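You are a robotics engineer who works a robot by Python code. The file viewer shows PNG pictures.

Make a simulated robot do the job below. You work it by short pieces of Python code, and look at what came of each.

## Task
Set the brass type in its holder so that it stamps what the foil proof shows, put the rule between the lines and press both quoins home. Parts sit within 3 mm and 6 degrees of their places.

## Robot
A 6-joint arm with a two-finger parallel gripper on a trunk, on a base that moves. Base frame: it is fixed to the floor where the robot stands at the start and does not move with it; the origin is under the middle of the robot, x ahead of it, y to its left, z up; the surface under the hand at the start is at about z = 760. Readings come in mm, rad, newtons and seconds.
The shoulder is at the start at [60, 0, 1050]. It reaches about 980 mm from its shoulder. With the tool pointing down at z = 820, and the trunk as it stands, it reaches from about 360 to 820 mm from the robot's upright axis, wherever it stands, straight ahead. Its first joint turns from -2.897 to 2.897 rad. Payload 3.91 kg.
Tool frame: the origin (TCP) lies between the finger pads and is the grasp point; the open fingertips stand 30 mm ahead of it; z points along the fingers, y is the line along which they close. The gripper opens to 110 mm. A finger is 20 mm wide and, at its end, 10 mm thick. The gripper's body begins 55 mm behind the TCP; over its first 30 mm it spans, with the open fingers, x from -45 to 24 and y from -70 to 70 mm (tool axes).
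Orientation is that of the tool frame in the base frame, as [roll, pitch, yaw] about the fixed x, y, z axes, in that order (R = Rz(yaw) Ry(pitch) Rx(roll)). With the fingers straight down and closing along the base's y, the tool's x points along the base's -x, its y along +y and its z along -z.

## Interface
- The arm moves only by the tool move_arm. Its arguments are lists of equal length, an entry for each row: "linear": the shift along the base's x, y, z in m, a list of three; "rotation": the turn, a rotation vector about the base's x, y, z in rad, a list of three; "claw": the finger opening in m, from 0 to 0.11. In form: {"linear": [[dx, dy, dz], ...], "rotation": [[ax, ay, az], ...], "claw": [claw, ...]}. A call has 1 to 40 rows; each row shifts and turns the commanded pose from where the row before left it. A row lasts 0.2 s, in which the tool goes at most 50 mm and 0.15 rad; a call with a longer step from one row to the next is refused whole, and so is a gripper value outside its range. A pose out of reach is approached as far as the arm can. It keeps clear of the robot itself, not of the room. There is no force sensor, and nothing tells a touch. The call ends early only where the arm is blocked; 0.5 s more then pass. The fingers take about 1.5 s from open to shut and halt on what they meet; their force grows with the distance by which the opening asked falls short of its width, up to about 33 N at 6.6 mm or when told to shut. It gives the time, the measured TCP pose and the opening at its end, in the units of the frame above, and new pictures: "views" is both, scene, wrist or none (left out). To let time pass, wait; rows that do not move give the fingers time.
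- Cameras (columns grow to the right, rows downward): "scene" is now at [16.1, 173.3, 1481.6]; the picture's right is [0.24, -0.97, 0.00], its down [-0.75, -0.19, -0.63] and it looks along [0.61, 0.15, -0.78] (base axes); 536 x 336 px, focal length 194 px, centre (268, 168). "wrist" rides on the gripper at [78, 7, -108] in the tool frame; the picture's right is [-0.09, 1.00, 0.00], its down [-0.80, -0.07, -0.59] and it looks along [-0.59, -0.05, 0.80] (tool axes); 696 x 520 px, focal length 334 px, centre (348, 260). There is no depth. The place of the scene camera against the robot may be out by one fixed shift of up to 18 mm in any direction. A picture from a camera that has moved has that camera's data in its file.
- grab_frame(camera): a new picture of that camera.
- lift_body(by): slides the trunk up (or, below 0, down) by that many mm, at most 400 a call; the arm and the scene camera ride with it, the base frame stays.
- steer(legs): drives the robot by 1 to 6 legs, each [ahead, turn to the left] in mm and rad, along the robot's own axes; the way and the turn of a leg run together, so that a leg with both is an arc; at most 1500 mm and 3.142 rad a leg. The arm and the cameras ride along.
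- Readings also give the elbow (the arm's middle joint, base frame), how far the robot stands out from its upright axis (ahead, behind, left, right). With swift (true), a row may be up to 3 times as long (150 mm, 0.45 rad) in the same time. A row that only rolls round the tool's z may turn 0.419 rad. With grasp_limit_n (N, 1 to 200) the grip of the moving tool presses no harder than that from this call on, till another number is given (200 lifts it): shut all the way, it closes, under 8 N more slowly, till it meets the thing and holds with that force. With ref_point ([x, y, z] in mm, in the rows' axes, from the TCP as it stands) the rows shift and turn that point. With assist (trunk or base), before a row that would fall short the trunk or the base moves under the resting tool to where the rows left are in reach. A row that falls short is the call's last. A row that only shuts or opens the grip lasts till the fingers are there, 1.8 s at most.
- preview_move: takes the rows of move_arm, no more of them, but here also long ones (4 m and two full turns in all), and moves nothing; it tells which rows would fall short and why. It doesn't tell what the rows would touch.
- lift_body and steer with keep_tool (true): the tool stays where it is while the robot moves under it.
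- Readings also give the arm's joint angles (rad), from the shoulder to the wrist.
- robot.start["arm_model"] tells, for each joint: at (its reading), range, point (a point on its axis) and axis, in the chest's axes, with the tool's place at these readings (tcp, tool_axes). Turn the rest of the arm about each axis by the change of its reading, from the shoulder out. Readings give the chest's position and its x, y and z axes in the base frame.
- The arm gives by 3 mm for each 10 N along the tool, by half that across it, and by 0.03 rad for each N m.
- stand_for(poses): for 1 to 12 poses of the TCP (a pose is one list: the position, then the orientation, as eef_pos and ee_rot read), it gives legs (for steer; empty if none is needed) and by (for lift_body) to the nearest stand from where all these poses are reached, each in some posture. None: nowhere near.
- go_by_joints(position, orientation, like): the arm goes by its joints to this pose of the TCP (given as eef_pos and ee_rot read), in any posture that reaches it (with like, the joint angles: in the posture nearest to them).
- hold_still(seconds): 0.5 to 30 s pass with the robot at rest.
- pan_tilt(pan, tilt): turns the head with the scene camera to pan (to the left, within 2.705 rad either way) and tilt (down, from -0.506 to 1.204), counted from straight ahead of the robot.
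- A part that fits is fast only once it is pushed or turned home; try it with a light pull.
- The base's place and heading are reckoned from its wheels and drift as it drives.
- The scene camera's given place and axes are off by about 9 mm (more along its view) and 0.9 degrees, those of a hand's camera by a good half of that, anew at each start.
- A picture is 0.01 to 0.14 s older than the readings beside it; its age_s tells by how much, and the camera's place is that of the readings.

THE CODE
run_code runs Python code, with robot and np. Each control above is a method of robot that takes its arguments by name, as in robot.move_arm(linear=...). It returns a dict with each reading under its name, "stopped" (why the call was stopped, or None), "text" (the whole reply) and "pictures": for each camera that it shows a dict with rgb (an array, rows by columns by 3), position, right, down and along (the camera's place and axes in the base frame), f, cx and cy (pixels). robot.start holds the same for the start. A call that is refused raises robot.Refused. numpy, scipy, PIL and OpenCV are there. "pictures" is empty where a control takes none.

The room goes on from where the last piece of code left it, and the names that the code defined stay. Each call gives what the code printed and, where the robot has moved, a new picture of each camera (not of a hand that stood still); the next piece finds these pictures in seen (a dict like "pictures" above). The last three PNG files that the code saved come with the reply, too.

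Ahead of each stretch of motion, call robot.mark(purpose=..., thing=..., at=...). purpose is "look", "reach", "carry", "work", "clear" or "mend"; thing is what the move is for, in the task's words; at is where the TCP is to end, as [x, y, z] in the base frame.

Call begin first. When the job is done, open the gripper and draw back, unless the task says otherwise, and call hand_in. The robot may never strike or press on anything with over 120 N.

Request:
begin()

```text
The code runs in /workdir/runs/start0.
t: 0.0
eef_pos: [429.0, -13.2, 1019.1]
ee_rot: [-3.141, 0.001, 3.141]
finger_gap: 110.0
joint angles: [0.037, 0.082, 0.0, 2.227, 0.0, 0.833, -0.037]
elbow: [132.5, -3.1, 1445.6]
trunk travel left (down, up): [-475.0, 135.0]
robot x, y, heading: [0.8, -3.1, 0.005]
stands out: [477.0, 260.0, 263.0, 263.0]
chest position: [0.8, 0.7, 1049.6]
chest axes: [[1.0, 0.0, -0.0001], [0.0, 1.0, 0.0], [0.0001, 0.0, 1.0]]
head pan, tilt: [0.246, 0.892]
at 0 s; pictures: scene, wrist
```

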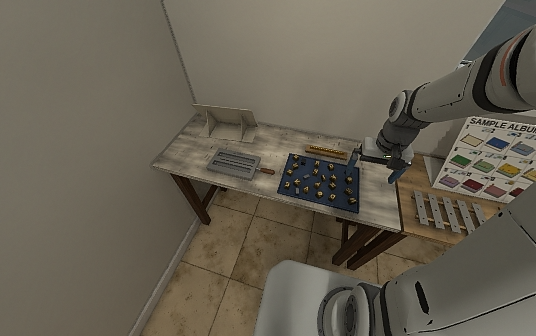

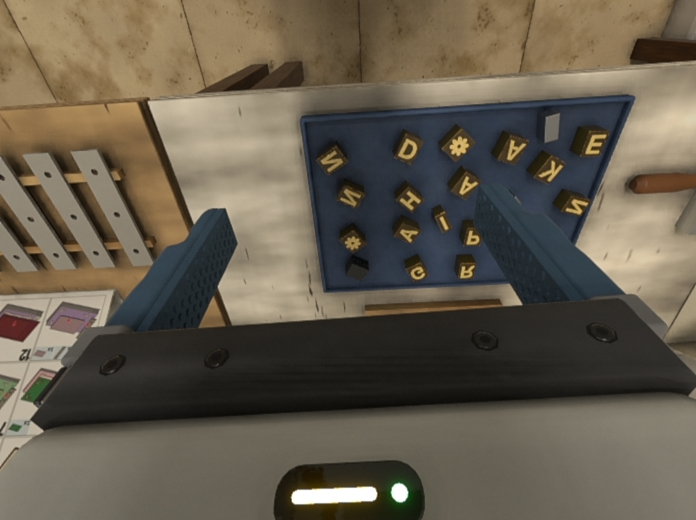

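```python
import numpy as np, cv2
from PIL import Image
print(robot.start.keys())
for k,v in robot.start.items():
    if k not in('pictures','text'): print(k,v)
for c,p in robot.start['pictures'].items():
    print(c,{k:v for k,v in p.items() if k!='rgb'})
def save(img,name,crop=None,s=1):
    a=img
    if crop: a=a[crop[1]:crop[3],crop[0]:crop[2]]
    a=cv2.resize(a,None,fx=s,fy=s,interpolation=cv2.INTER_CUBIC)
    Image.fromarray(a).save(name)
P0=robot.start['pictures']
save(P0['scene']['rgb'],'a.png',(140,90,420,240),5)
save(P0['wrist']['rgb'],'b.png',(280,70,696,330),3)
```

```text
dict_keys(['stopped', 'text', 't', 'eef_pos', 'ee_rot', 'finger_gap', 'joint angles', 'elbow', 'trunk travel left (down, up)', 'robot x, y, heading', 'stands out', 'chest position', 'chest axes', 'head pan, tilt', 'pictures', 'arm_model'])
stopped None
t 0.0
eef_pos [429.0, -13.2, 1019.1]
ee_rot [-3.141, 0.001, 3.141]
finger_gap 110.0
joint angles [0.037, 0.082, 0.0, 2.227, 0.0, 0.833, -0.037]
elbow [132.5, -3.1, 1445.6]
trunk travel left (down, up) [-475.0, 135.0]
robot x, y, heading [0.8, -3.1, 0.005]
stands out [477.0, 260.0, 263.0, 263.0]
chest position [0.8, 0.7, 1049.6]
chest axes [[1.0, 0.0, -0.0001], [0.0, 1.0, 0.0], [0.0001, 0.0, 1.0]]
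head pan, tilt [0.246, 0.892]
arm_model {'at': [0.03613, 0.08133, 0.0, 2.22704, 0.0, 0.83322, -0.03595], 'range': [[-2.86234, 2.86234], [-1.46608, 2.05949], [0.0, 0.0], [0.03491, 2.56563], [-2.86234, 2.86234], [-2.00713, 2.00713], [-3.00197, 3.00197]], 'point': [[59.9, 0.0, -159.8], [59.9, 0.0, 0.2], [69.7, -0.4, 119.8], [130.0, -2.6, 395.8], [243.0, -6.6, 344.1], [429.1, -13.3, 175.0], [429.1, -13.3, 105.0]], 'axis': [[0.0001, 0.0, -1.0], [0.036, 0.9994, 0.0], [0.0, 0.0, 0.0], [0.036, 0.9994, 0.0], [0.7397, -0.0267, -0.6724], [0.036, 0.9994, 0.0], [0.0001, 0.0, -1.0]], 'slides': [False, False, False, False, False, False, False], 'tcp': [429.1, -13.3, -30.0], 'tool_axes': [[-1.0, 0.0, -0.0001], [0.0, 1.0, 0.0], [0.0001, 0.0, -1.0]]}
scene {'position': array([  16.1,  173.3, 1481.6]), 'right': array([ 0.2437, -0.9698,  0.    ]), 'down': array([-0.7546, -0.1896, -0.6281]), 'along': array([ 0.6092,  0.1531, -0.7781]), 'f': 193.5, 'cx': 268.0, 'cy': 168.0, 'age_s': 0.018}
wrist {'position': array([ 350.8,   -4.8, 1127.5]), 'right': array([8.600e-02, 9.963e-01, 2.000e-04]), 'down': array([ 0.8012, -0.0693,  0.5942]), 'along': array([ 0.5921, -0.0509, -0.8042]), 'f': 333.5, 'cx': 348.0, 'cy': 260.0, 'age_s': 0.029}
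at 0 s; pictures: a.png, b.png
```

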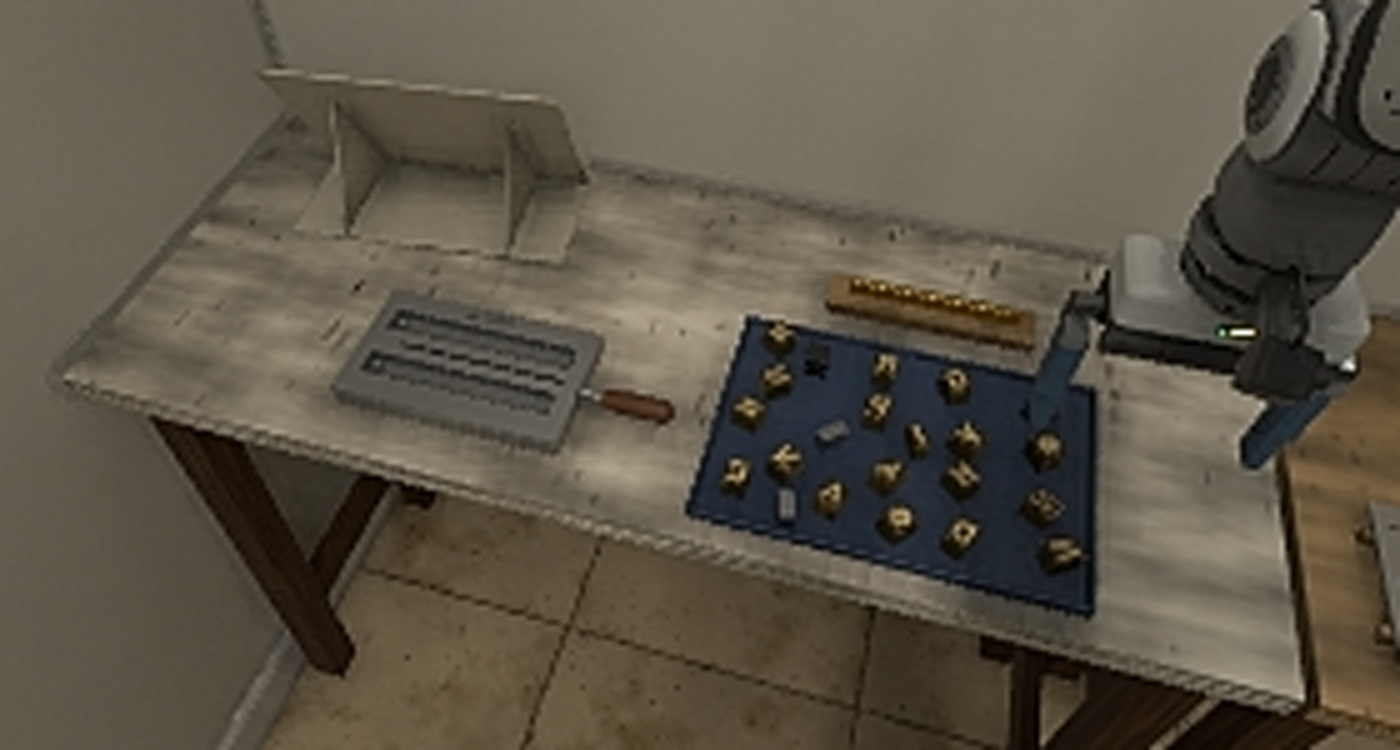

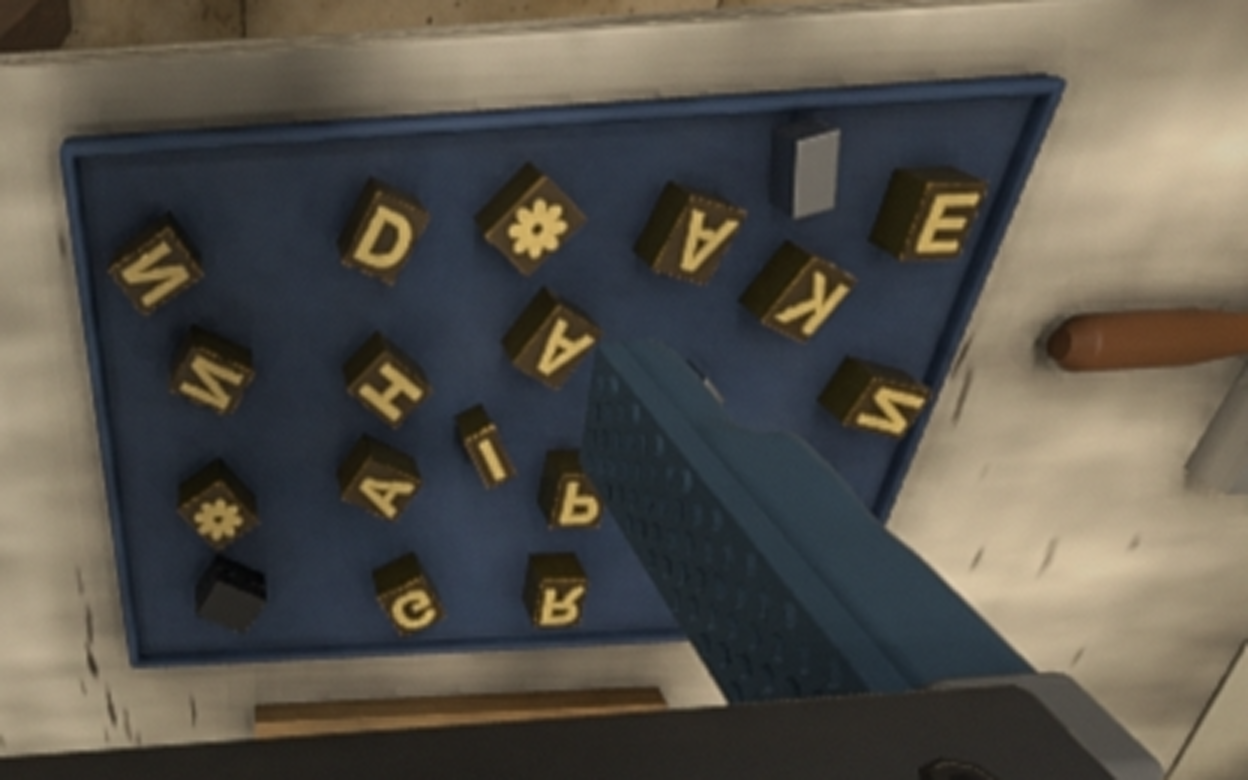

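```python
def ray(p,u,v):
    d=p['along']+p['right']*(u-p['cx'])/p['f']+p['down']*(v-p['cy'])/p['f']
    return d/np.linalg.norm(d)
def hit(p,u,v,z):
    d=ray(p,u,v); return p['position']+d*(z-p['position'][2])/d[2]
def proj(p,X):
    X=np.asarray(X,float)-p['position']
    z=X@p['along']
    return np.stack([p['cx']+p['f']*(X@p['right'])/z,p['cy']+p['f']*(X@p['down'])/z],-1)
S=P0['scene'];W=P0['wrist']
def sc(u,v,z=760): return hit(S,140+u/5,90+v/5,z).round(0)
for n,(u,v,z) in dict(tabFL=(62,375,760),tabBL=(290,118,760),tabBR=(1110,262,760),tabFR=(1305,700,760),standFL=(300,228,760),standFR=(565,262,760),standBR=(587,182,760),
  holdFL=(333,398,760),holdFR=(555,452,760),holdBR=(603,335,780),holdBL=(395,293,780),trayFL=(688,512,765),trayFR=(1090,615,765),trayBL=(750,318,765),trayBR=(1095,390,765),ruleL=(828,305,760),ruleR=(1030,348,760),handle=(672,412,770)).items():
    print(n,sc(u,v,z))
for z in (820,860,900,940):
    print(z,sc(262,72,z),sc(550,98,z))
for n,(u,v) in dict(FR=(302,118),FL=(634,96),BR=(324,292)).items(): print(n,hit(W,u,v,768).round())
save(S['rgb'],'a.png',(180,95,290,190),12)
```

```text
tabFL [462. 864. 760.]
tabBL [896. 842. 760.]
tabBR [ 875. -131.  760.]
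tabFR [ 410. -250.  760.]
standFL [713. 737. 760.]
standFR [733. 436. 760.]
standBR [867. 450. 760.]
holdFL [500. 596. 760.]
holdFR [492. 373. 760.]
holdBR [624. 363. 780.]
holdBL [627. 583. 780.]
trayFL [456. 241. 765.]
trayFR [440. -92. 765.]
trayBL [695. 229. 765.]
trayBR [ 683. -106.  765.]
ruleL [738. 155. 760.]
ruleR [727. -47. 760.]
handle [555. 278. 770.]
820 [898. 861. 820.] [931. 511. 820.]
860 [845. 820. 860.] [876. 491. 860.]
900 [791. 778. 900.] [821. 470. 900.]
940 [738. 736. 940.] [765. 450. 940.]
FR [432. -59. 768.]
FL [440. 270. 768.]
BR [670. -67. 768.]
at 0 s; pictures: a.png
```

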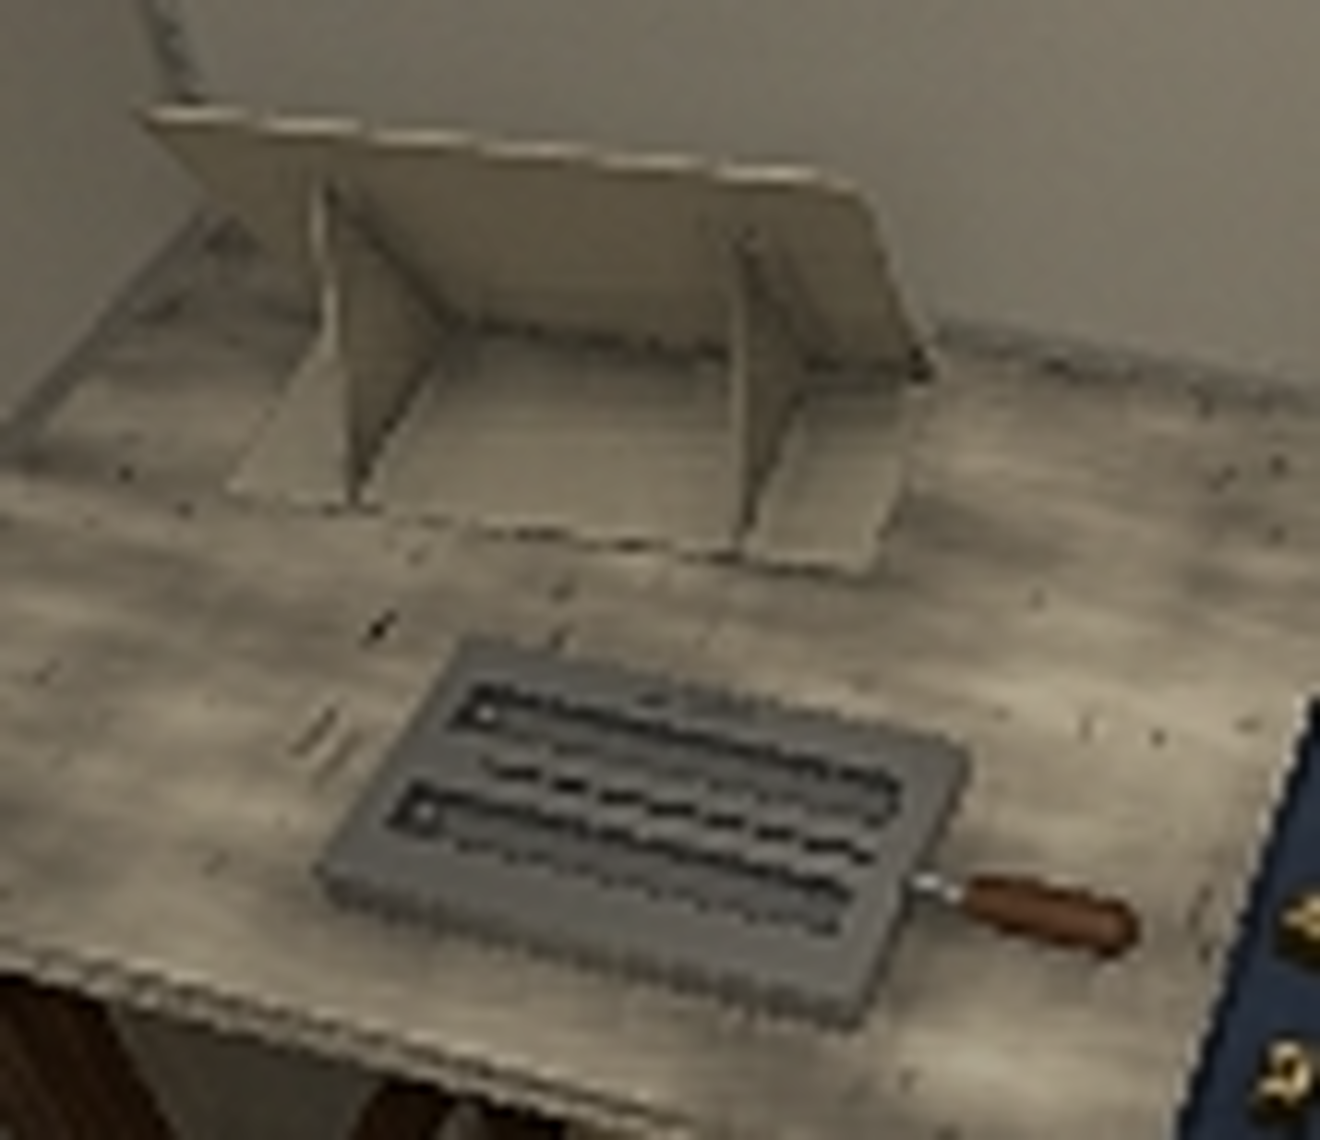

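```python
save(S['rgb'],'a.png',(100,0,320,336),4)
from scipy.spatial.transform import Rotation as Rot
def Rdown(yaw):  # yaw=0: default (tool x along -x)
    return Rot.from_euler('z',yaw).as_matrix()@np.diag([-1.,1,-1])
def rpy(R): return Rot.from_matrix(R).as_euler('xyz').tolist()
poses=[[470,-20,800]+rpy(Rdown(0)),[670,-40,800]+rpy(Rdown(0)),[470,250,800]+rpy(Rdown(0)),[735,70,800]+rpy(Rdown(0)),[600,610,800]+rpy(Rdown(0)),[520,610,800]+rpy(Rdown(0)),[740,600,1050]+rpy(Rdown(2.8))]
print(robot.stand_for(poses=poses))
for uv in [(140,336),(170,280),(200,222)]: print(hit(S,*uv,0).round())
```

```text
{'stopped': None, 'text': 'legs: [[0.0, 1.107], [335.4, 0.0], [0.0, -1.107]]\nby: 100.0', 'legs': [[0.0, 1.107], [335.4, 0.0], [0.0, -1.107]], 'by': 100.0, 'pictures': {}}
[-216.  879.    0.]
[ 80. 867.   0.]
[502. 859.   0.]
at 0 s; pictures: scene, wrist, a.png
```

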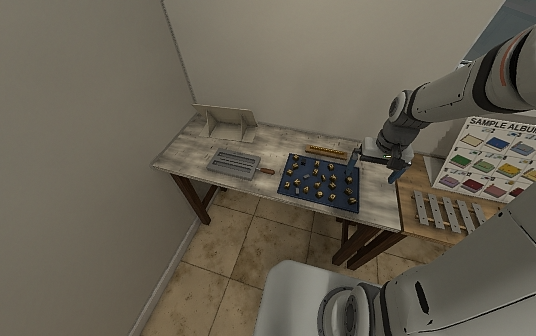

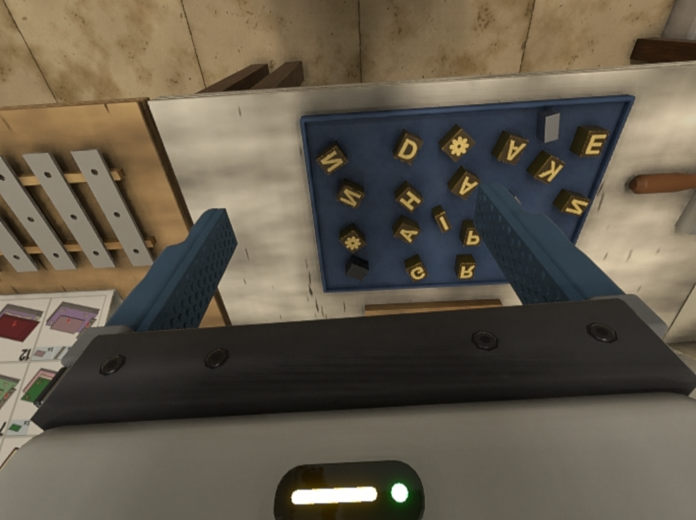

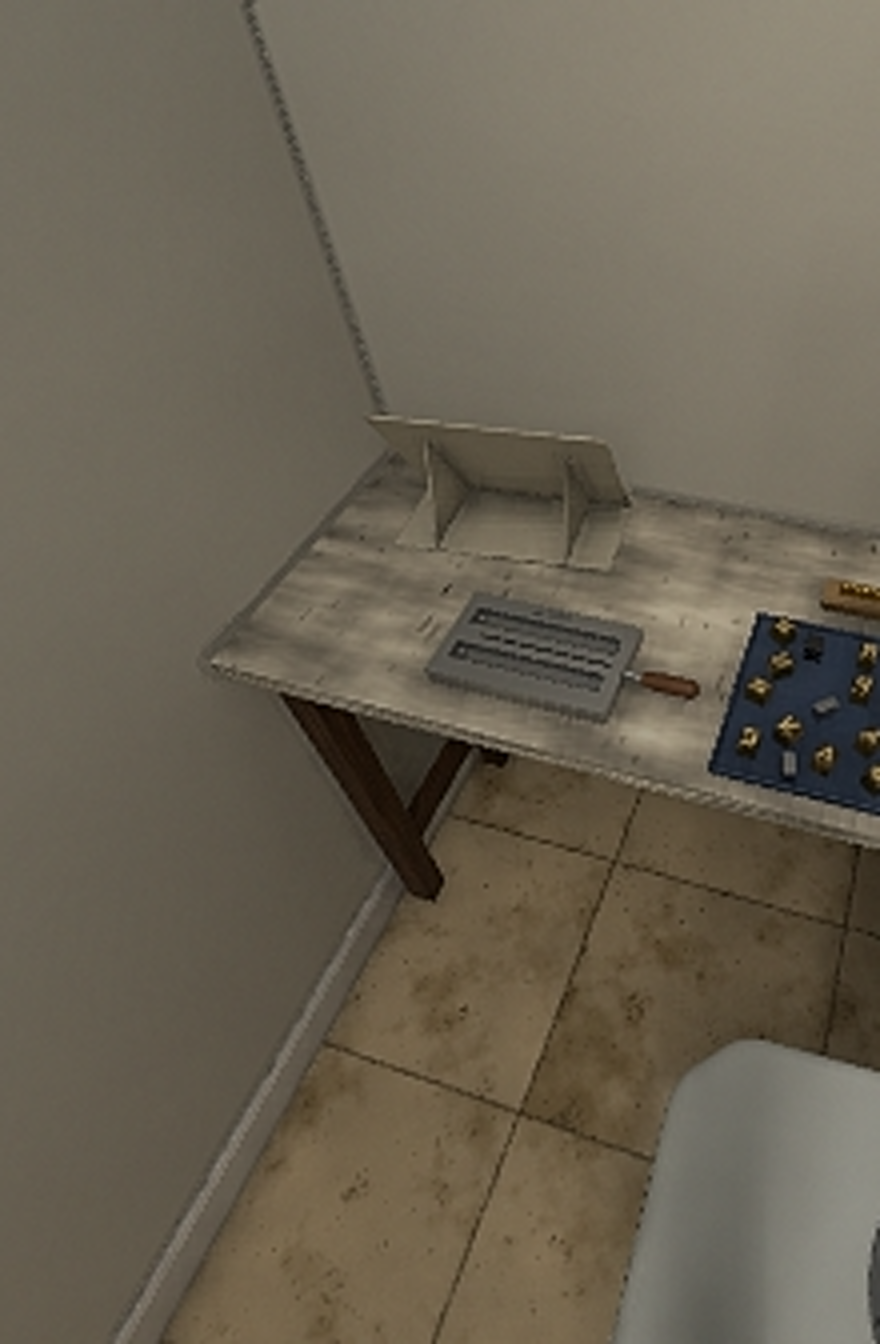

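```python
from scipy.optimize import least_squares
AM=robot.start['arm_model']
q_at=np.array(AM['at']);rng=np.array(AM['range']);pts=np.array(AM['point']);axs=np.array(AM['axis'])
def fk(q):
    R=np.eye(3);t=np.zeros(3)
    for i in range(7):
        if i==2: continue
        Ri=Rot.from_rotvec(axs[i]/np.linalg.norm(axs[i])*(q[i]-q_at[i])).as_matrix()
        ti=pts[i]-Ri@pts[i]
        t=R@ti+t;R=R@Ri
    return R@np.array(AM['tcp'])+t, R@np.array(AM['tool_axes']).T
idx=[0,1,3,4,5,6]
def ik(p,R,chest,q0=None,head=0):
    Rb=Rot.from_euler('z',head).as_matrix()
    pl=Rb.T@(np.array(p,float)-chest);Rl=Rb.T@R
    if q0 is None:
        q0=q_at.copy();q0[0]=-np.arctan2(pl[1],pl[0]-60)
        yaw=np.arctan2(-Rl[1,0],-Rl[0,0]);q0[6]=np.clip((-yaw-q0[0]+np.pi)%(2*np.pi)-np.pi,-2.99,2.99)
    def f(x):
        q=np.zeros(7);q[idx]=x;a,B=fk(q)
        return np.r_[a-pl,200*Rot.from_matrix(B@Rl.T).as_rotvec()]
    r=least_squares(f,np.array(q0)[idx],bounds=(rng[idx,0],rng[idx,1]))
    q=np.zeros(7);q[idx]=r.x
    return q.round(2),round(float(np.linalg.norm(r.fun)),1)
def Rt(yaw,pitch=0,az=0): # lean the fingers outward (toward azimuth az) by pitch
    return Rot.from_rotvec(-pitch*np.array([-np.sin(az),np.cos(az),0])).as_matrix()@Rdown(yaw)
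for ch in ([70,290,1050],[100,290,1050]):
    ch=np.array(ch,float);print(ch)
    for p,R in [([470,0,800],Rdown(0)),([670,-40,800],Rdown(0)),([470,250,800],Rdown(0)),([470,250,880],Rdown(0)),([735,70,800],Rdown(0)),([600,610,800],Rdown(1.57)),([520,400,800],Rdown(1.57)),([760,600,1060],Rt(3.0,0.35)),([740,600,1080],Rt(2.8,0.3))]:
        print(p,*ik(p,R,ch))
```

```text
[  70.  290. 1050.]
[470, 0, 800] [ 0.71  0.68  0.    2.1  -0.    0.36 -0.71] 0.0
[670, -40, 800] [ 0.55  0.97  0.    1.42 -0.    0.76 -0.55] 0.0
[470, 250, 800] [ 0.12  0.58  0.    2.42 -0.    0.15 -0.12] 0.0
[470, 250, 880] [ 0.12  0.34  0.    2.42 -0.    0.38 -0.12] 0.0
[735, 70, 800] [ 0.35  0.99  0.    1.37 -0.    0.79 -0.35] 0.0
[600, 610, 800] [-0.6   0.85  0.    1.68  0.    0.61 -0.97] 0.0
[520, 400, 800] [-0.27  0.63  0.    2.23  0.    0.28 -1.3 ] 0.0
[760, 600, 1060] [-0.51  0.67  0.    1.24 -0.21  0.93 -2.4 ] 0.0
[740, 600, 1080] [-0.51  0.63  0.    1.24 -0.17  1.01 -2.21] 0.0
[ 100.  290. 1050.]
[470, 0, 800] [ 0.75  0.65  0.    2.17 -0.    0.32 -0.75] 0.0
[670, -40, 800] [ 0.57  0.92  0.    1.53 -0.    0.7  -0.57] 0.0
[470, 250, 800] [ 0.13  0.55  0.    2.5  -0.    0.09 -0.13] 0.0
[470, 250, 880] [ 0.13  0.3   0.    2.5  -0.    0.34 -0.13] 0.0
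[735, 70, 800] [ 0.37  0.93  0.    1.49 -0.    0.72 -0.37] 0.0
[600, 610, 800] [-0.63  0.81  0.    1.77  0.    0.56 -0.94] 0.0
[520, 400, 800] [-0.3   0.6   0.    2.32  0.    0.22 -1.27] 0.0
[760, 600, 1060] [-0.53  0.6   0.    1.36 -0.23  0.89 -2.35] 0.0
[740, 600, 1080] [-0.54  0.56  0.    1.36 -0.19  0.96 -2.18] 0.0
at 0 s; pictures: none, as the robot has not moved
```

```python
LOG=[]  # (name, reading, wrist picture)
def keep(name,r):
    if 'wrist' in r['pictures']: LOG.append(dict(name=name,pos=np.array(r['eef_pos']),rot=np.array(r['ee_rot']),gap=r['finger_gap'],p=r['pictures']['wrist']))
def show(r):
    print({k:r[k] for k in ('stopped','t','eef_pos','ee_rot','finger_gap','joint angles','chest position','robot x, y, heading') if k in r})
keep('start',robot.start)
robot.mark(purpose="reach",thing="the stand before the type tray and the holder",at=[499,280,1019])
r=robot.steer(legs=[[0,1.335],[301,0],[0,-1.34]])
show(r)
r=robot.grab_frame(camera='wrist'); print(r.keys())
```

```text
{'stopped': None, 't': 9.5, 'eef_pos': [505.3, 288.8, 1019.4], 'ee_rot': [-3.138, -0.001, 3.135], 'finger_gap': 110.0, 'joint angles': [0.033, 0.082, 0.0, 2.225, -0.005, 0.834, -0.03], 'chest position': [75.2, 305.1, 1050.0], 'robot x, y, heading': [75.8, 303.1, -0.011]}
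dict_keys(['stopped', 'text', 'taken', 'pictures'])
at 10 s; pictures: scene, wrist
```

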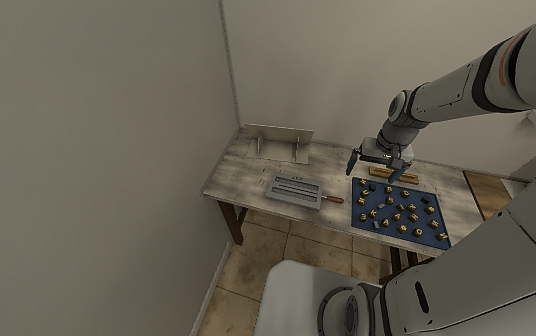

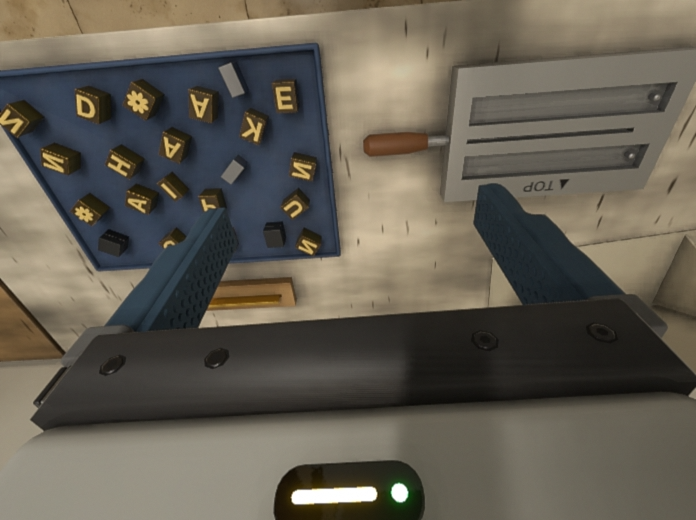

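```python
cur=dict(pos=np.array([505.3,288.8,1019.4]),rot=np.array([-3.138,-0.001,3.135]))
LOG.append(dict(name='stand',pos=cur['pos'],rot=cur['rot'],gap=110,p=seen['wrist']))
S1=seen['scene'];W1=seen['wrist']
print({k:v for k,v in W1.items() if k!='rgb'})
save(W1['rgb'][::-1,::-1].copy(),'a.png',(0,290,350,490),4)
save(W1['rgb'][::-1,::-1].copy(),'b.png',(340,200,696,490),4)
save(S1['rgb'],'c.png',(220,110,360,220),9)
```

```text
{'position': array([ 425.9,  296.1, 1127.7]), 'right': array([ 0.0948,  0.9955, -0.0034]), 'down': array([ 0.8014, -0.0743,  0.5935]), 'along': array([ 0.5905, -0.059 , -0.8049]), 'f': 333.5, 'cx': 348.0, 'cy': 260.0, 'age_s': 0.047}
at 10 s; pictures: a.png, b.png, c.png
```

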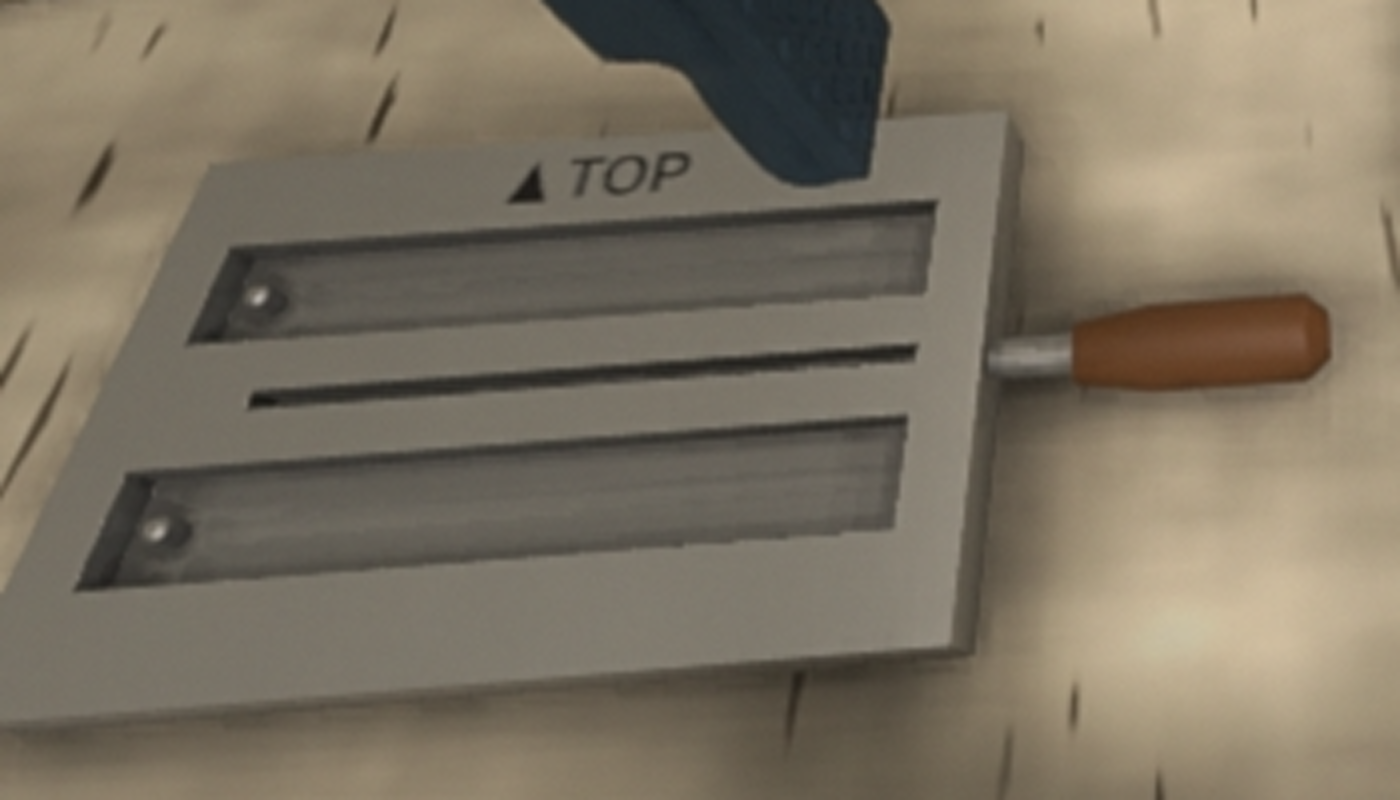

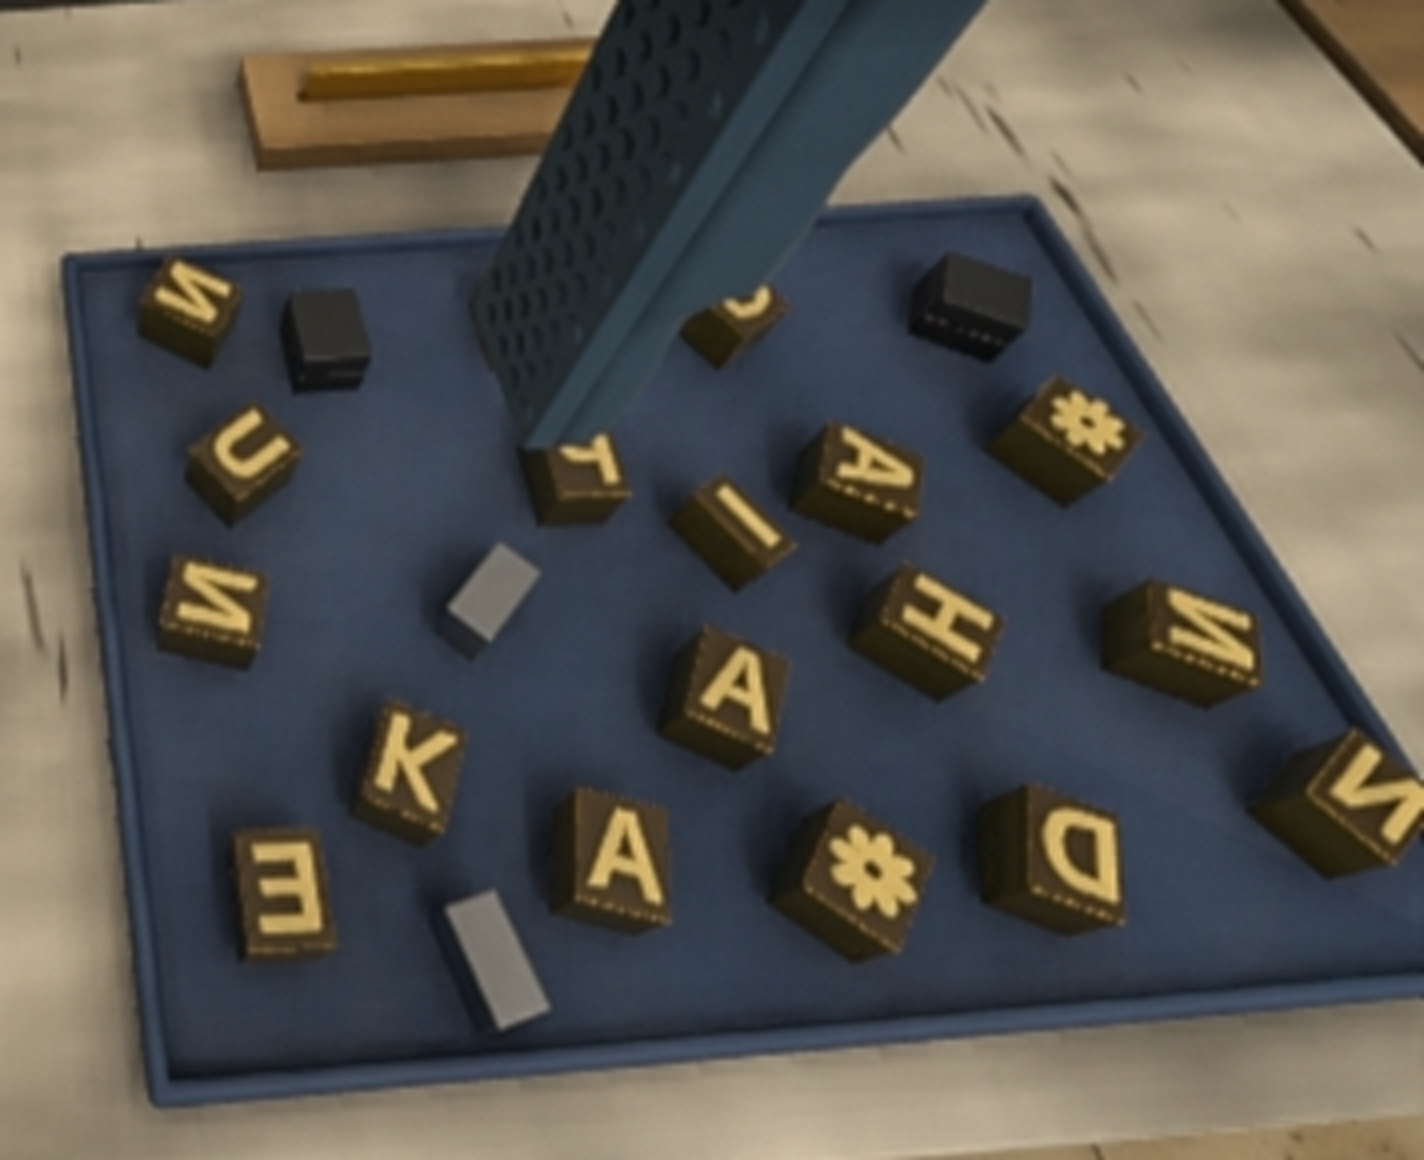

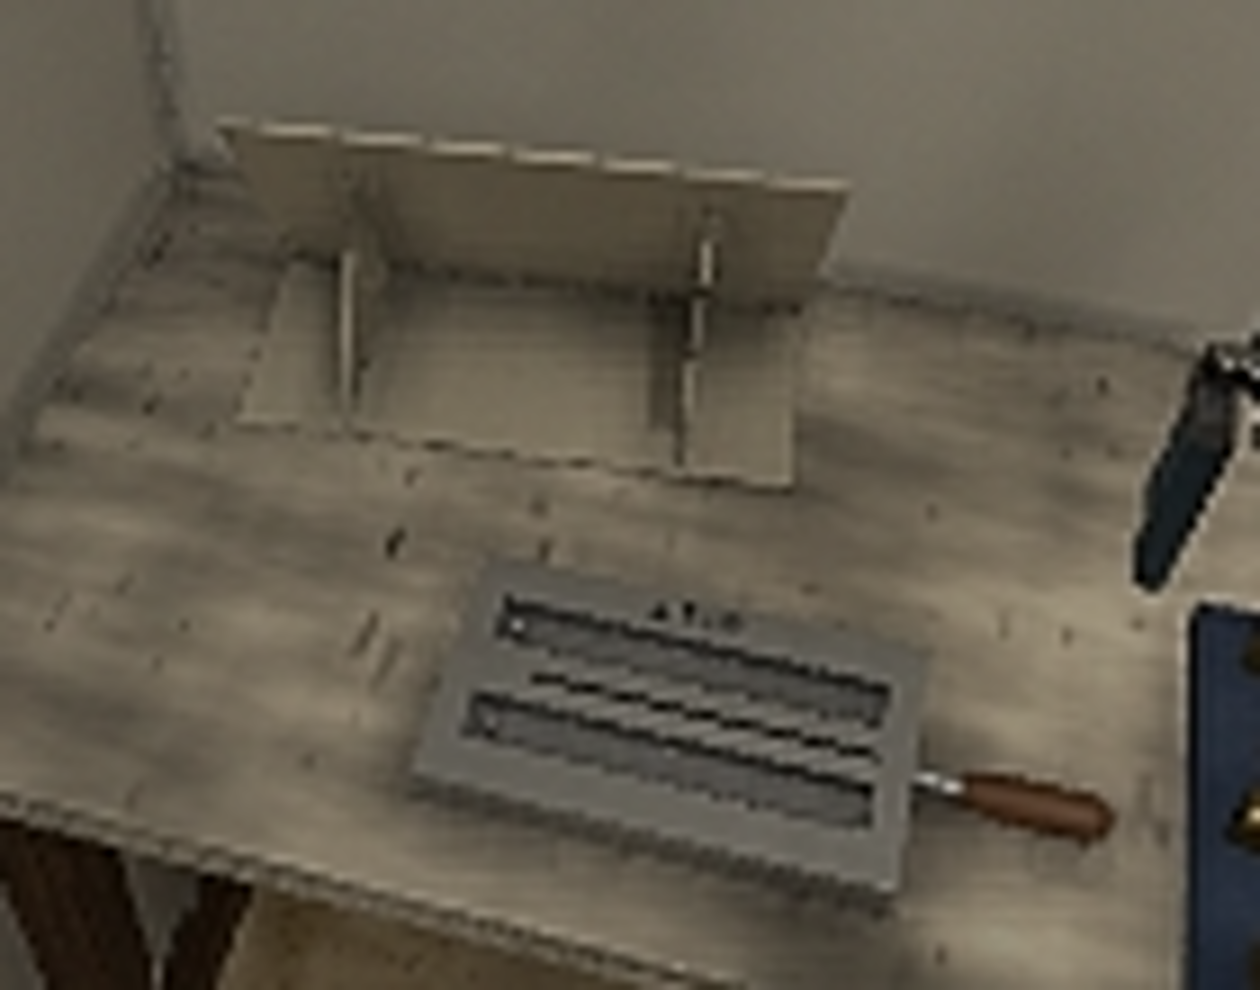

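```python
def tri(obs):
    A=np.zeros((3,3));b=np.zeros(3)
    for p,u,v in obs:
        d=ray(p,u,v);M=np.eye(3)-np.outer(d,d);A+=M;b+=M@p['position']
    return np.linalg.solve(A,b)
a=lambda u,v:(S,180+u/12,95+v/12)
b=lambda u,v:(S1,220+u/9,110+v/9)
print('topL',tri([a(138,112),b(215,122)]))
print('topR',tri([a(858,180),b(850,185)]))
print('baseFL',tri([a(228,490),b(238,420)]))
print('baseFR',tri([a(872,570),b(792,487)]))
print('holdFL',tri([a(318,868),b(410,770)]))
print('holdFR',tri([a(862,1000),b(897,888)]))
for n,uv in dict(baseFL=(238,420),baseFR=(792,487),baseBR=(803,305),corner=(175,172),wall1=(830,280),wall2=(1180,350),holdFR=(890,912)).items(): print(n,hit(*b(*uv),760).round())
print('wrist: stand FR',hit(W1,492,259,762).round(),'holder FR',hit(W1,695-973/4,519-290-650/4,760).round())
print('wrist: wall',hit(W1,20,362,760).round())
```

```text
topL [749.74843648 751.04488439 929.96121829]
topR [756.62805022 439.31074092 945.42465024]
baseFL [704.51877202 739.02028916 762.3603459 ]
baseFR [720.0231527  434.00655194 770.41177791]
holdFL [493.13688184 586.68367884 787.20291005]
holdFR [485.06490362 364.90185413 787.39508611]
baseFL [704. 740. 760.]
baseFR [728. 434. 760.]
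baseBR [871. 443. 760.]
corner [897. 844. 760.]
wall1 [896. 430. 760.]
wall2 [885. 227. 760.]
holdFR [488. 363. 760.]
wrist: stand FR [711. 464. 762.] holder FR [475. 390. 760.]
wrist: wall [ 866. -333.  760.]
at 10 s; pictures: none, as the robot has not moved
```

```python
def Rof(rot): return Rot.from_euler('xyz',rot).as_matrix()
class St: pass
st=St(); st.p=np.array([505.3,288.8,1019.4]); st.R=Rof([-3.138,-0.001,3.135]); st.g=110.; st.last=None
def rows_from(Ps,Rs,Gs):
    lin=[];rot=[];p=st.p;R=st.R
    for P,Q in zip(Ps,Rs):
        lin.append(((P-p)/1000).tolist());rot.append(Rot.from_matrix(Q@R.T).as_rotvec().tolist());p=P;R=Q
    return dict(linear=lin,rotation=rot,claw=[float(g)/1000 for g in Gs])
def yaw_of(R): return np.arctan2(-R[1,0]-R[0,1],-R[0,0]+R[1,1])
def plan(ctrl,R1,dyaw=None,g=None,vmax=45,wmax=0.14,rspan=(0,1),gspan=(0,1),nmin=2):
    """Bezier from the commanded pose through control points; the turn is spread over rspan of the way."""
    C=np.array([st.p]+[np.array(c,float) for c in ctrl]);n=len(C)-1
    from math import comb
    s=np.linspace(0,1,801)
    B=sum(comb(n,i)*(s**i*(1-s)**(n-i))[:,None]*C[i] for i in range(n+1))
    y0=yaw_of(st.R);y1=yaw_of(R1)
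    d=(y1-y0+np.pi)%(2*np.pi)-np.pi
    if dyaw is not None: d+=2*np.pi*np.round((dyaw-d)/(2*np.pi))
    L0=Rot.from_matrix(st.R@Rdown(y0).T).as_rotvec();L1=Rot.from_matrix(R1@Rdown(y1).T).as_rotvec()
    w=np.clip((s-rspan[0])/(rspan[1]-rspan[0]),0,1)
    ang=np.hypot(d,np.linalg.norm(L1-L0))
    cost=np.r_[0,np.cumsum(np.maximum(np.linalg.norm(np.diff(B,axis=0),axis=1)/vmax,np.diff(w)*ang/wmax)+1e-9)]
    T=cost[-1]
    N=max(nmin,int(np.ceil(T+1.0))) if T>2.5 else max(nmin,int(np.ceil(T)))
    wt=np.ones(N)
    if T>2.5: wt[0]=wt[-1]=0.5
    tt=np.cumsum(wt)/wt.sum()*T
    si=np.interp(tt,cost,s)
    Ps=[sum(comb(n,i)*u**i*(1-u)**(n-i)*C[i] for i in range(n+1)) for u in si]
    wi=np.clip((si-rspan[0])/(rspan[1]-rspan[0]),0,1)
    Rs=[Rot.from_rotvec(L0+(L1-L0)*u).as_matrix()@Rdown(y0+d*u) for u in wi]
    g1=st.g if g is None else g
    Gs=[g1 if u>=gspan[0] else st.g for u in si]
    return Ps,Rs,Gs
def run(pl,views='wrist',name='',quiet=False,**kw):
    Ps,Rs,Gs=pl
    for i in range(0,len(Ps),40):
        lastc=i+40>=len(Ps)
        rows=rows_from(Ps[i:i+40],Rs[i:i+40],Gs[i:i+40])
        if lastc and views: kw['views']=views
        r=robot.move_arm(**rows,**kw)
        j=min(i+40,len(Ps))-1
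        st.p=np.array(Ps[j]);st.R=Rs[j];st.g=Gs[j];st.last=r
        if r['stopped']:
            print('STOPPED',r['text']);st.p=np.array(r['eef_pos']);st.R=Rof(r['ee_rot']);break
    keep(name,r)
    if not quiet:
        print(name,'t',r['t'],'pos',r['eef_pos'],'err',(np.array(r['eef_pos'])-st.p).round(1),'rerr',Rot.from_matrix(Rof(r['ee_rot'])@st.R.T).as_rotvec().round(4),'gap',r['finger_gap'],'q',r['joint angles'],'chest z',r['chest position'][2])
    return r
def prev(pl):
    print(robot.preview_move(**rows_from(*[x[:40] for x in pl]))['text'])
pl=plan([[590,430,1000]],Rdown(1.35))
print(len(pl[0]));prev(pl)
robot.mark(purpose="look",thing="the foil proof (passing over the holder)",at=[737,615,1034])
r=run(pl,name='holder1')
```

```text
11
every row is in reach
holder1 t 12.2 pos [590.6, 430.2, 1000.0] err [0.6 0.2 0. ] rerr [-0.0028  0.0011  0.0026] gap 110.0 q [-0.276, 0.328, 0.0, 1.946, -0.002, 0.869, -1.084] chest z 1050.0
at 12 s; pictures: scene, wrist
```

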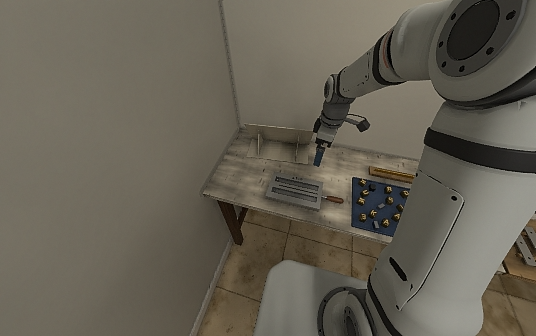

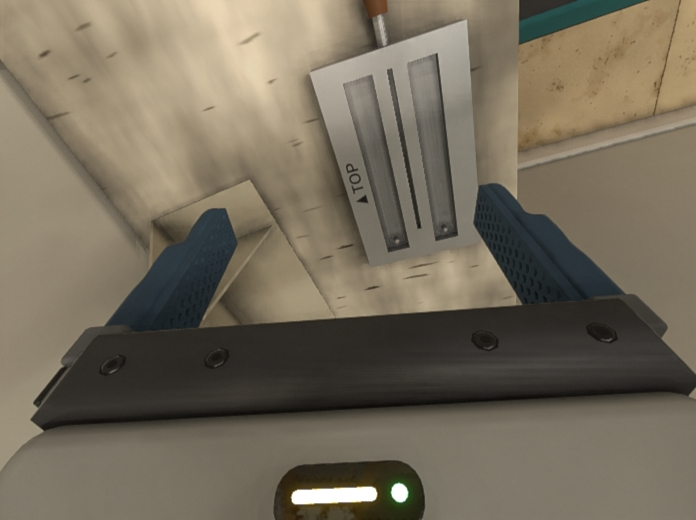

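```python
W2=LOG[-1]['p']
print('stand top R',tri([(W2,272,226),b(850,185)]), 'wall',hit(W2,50,115,760),hit(W2,140,250,760))
pl=plan([[650,520,1040],[735,612,1036]],Rt(3.05,0.3),dyaw=1.7)
print(len(pl[0]));prev(pl)
r=run(pl,name='proof')
save(LOG[-1]['p']['rgb'],'a.png',(100,0,600,330),3)
```

```text
stand top R [ 623.2520763   425.32974297 1025.14074191] wall [869.21901879 343.43949346 760.        ] [890.4494608  506.20056495 760.        ]
14
every row is in reach
proof t 15.4 pos [734.9, 612.7, 1036.4] err [-0.1  0.7  0.4] rerr [ 0.0012 -0.0004 -0.0048] gap 110.0 q [-0.525, 0.634, 0.0, 1.363, -0.19, 0.892, -2.426] chest z 1049.9
at 15 s; pictures: scene, wrist, a.png
```

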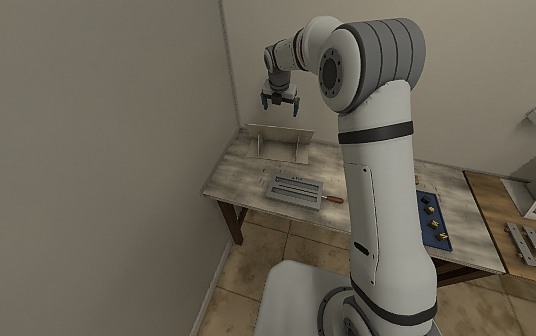

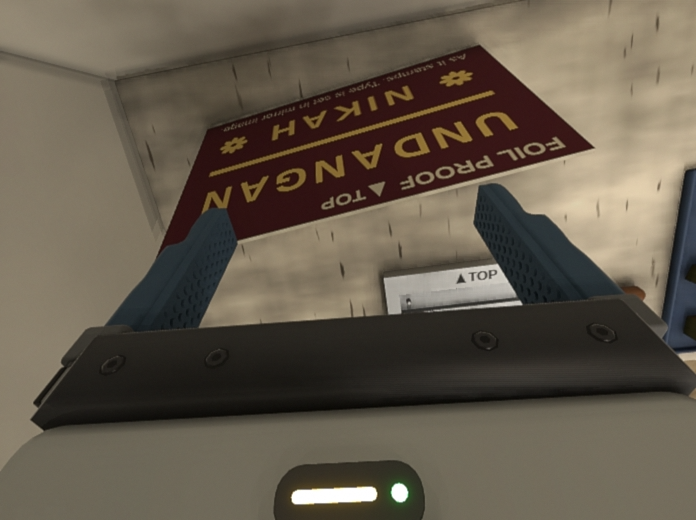

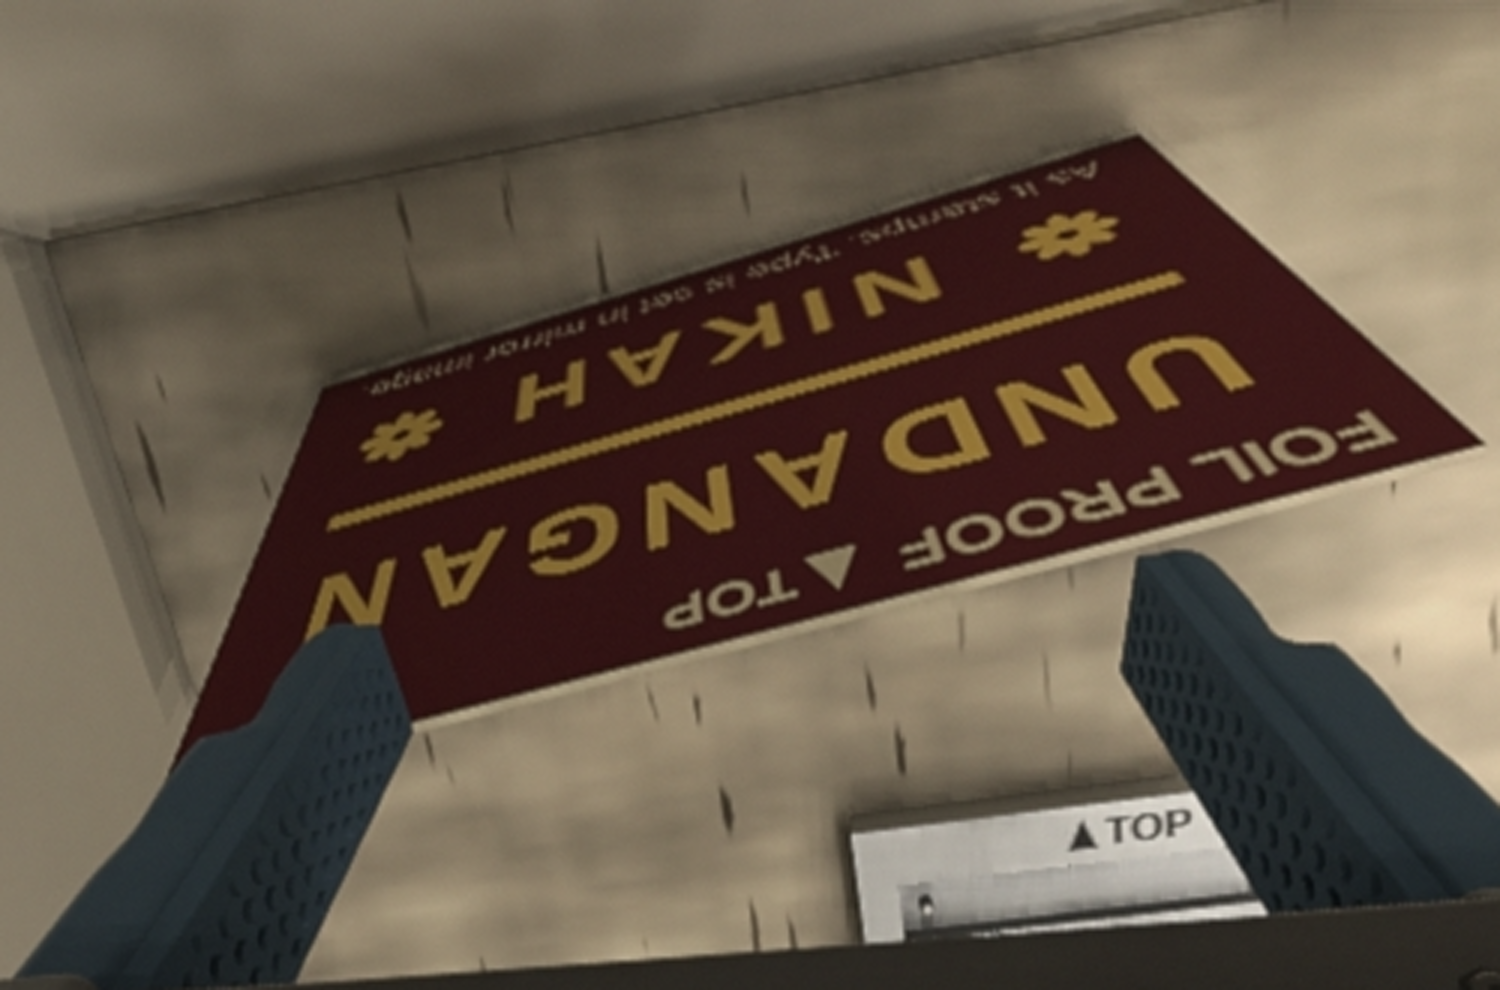

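```python
W3=LOG[-1]['p']
# card corners in the picture: bottom-left (reading), bottom-right, top-left, top-right (hidden; from edge lines)
BL=np.array([100+1140/3,135/3]);BR=np.array([100+323/3,388/3]);TL=np.array([100+1482/3,441/3])
def inter(a,b,c,d):
    l=np.cross(np.r_[a,1],np.r_[b,1]);m=np.cross(np.r_[c,1],np.r_[d,1]);x=np.cross(l,m);return x[:2]/x[2]
TR=inter(BR,[100+168/3,772/3],TL,[100+412/3,722/3])
H=cv2.getPerspectiveTransform(np.float32([TL,TR,BR,BL]),np.float32([[50,50],[1250,50],[1250,850],[50,850]]))
Image.fromarray(cv2.warpPerspective(W3['rgb'],H,(1300,900),flags=cv2.INTER_CUBIC)).save('a.png')
def ortho(p,z,x0,x1,y0,y1,s=5,grid=True):
    # top view: up = +x, left = +y
    xs=x1-(np.arange(int((x1-x0)*s))+.5)/s;ys=y1-(np.arange(int((y1-y0)*s))+.5)/s
    X,Y=np.meshgrid(xs,ys,indexing='ij')
    uv=proj(p,np.stack([X,Y,np.full_like(X,z)],-1)).astype(np.float32)-0.5
    im=cv2.remap(p['rgb'],uv[...,0],uv[...,1],cv2.INTER_CUBIC)
    if grid:
        im=np.ascontiguousarray(im)
        stp=20 if s<10 else 10
        for x in range(int(np.ceil(x0/stp)*stp),int(x1)+1,stp):
            v=int((x1-x)*s);cv2.line(im,(0,v),(12,v),(255,0,0),1);cv2.putText(im,str(x),(14,v+4),0,.4,(255,60,60),1)
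        for y in range(int(np.ceil(y0/stp)*stp),int(y1)+1,stp):
            u=int((y1-y)*s);cv2.line(im,(u,0),(u,12),(255,0,0),1);cv2.putText(im,str(y),(u-12,24),0,.4,(255,60,60),1)
    return im
Image.fromarray(np.vstack([ortho(W1,780,460,640,370,640,4),ortho(W2,780,460,640,370,640,4)])).save('b.png')
```

```text
at 15 s; pictures: a.png, b.png
```

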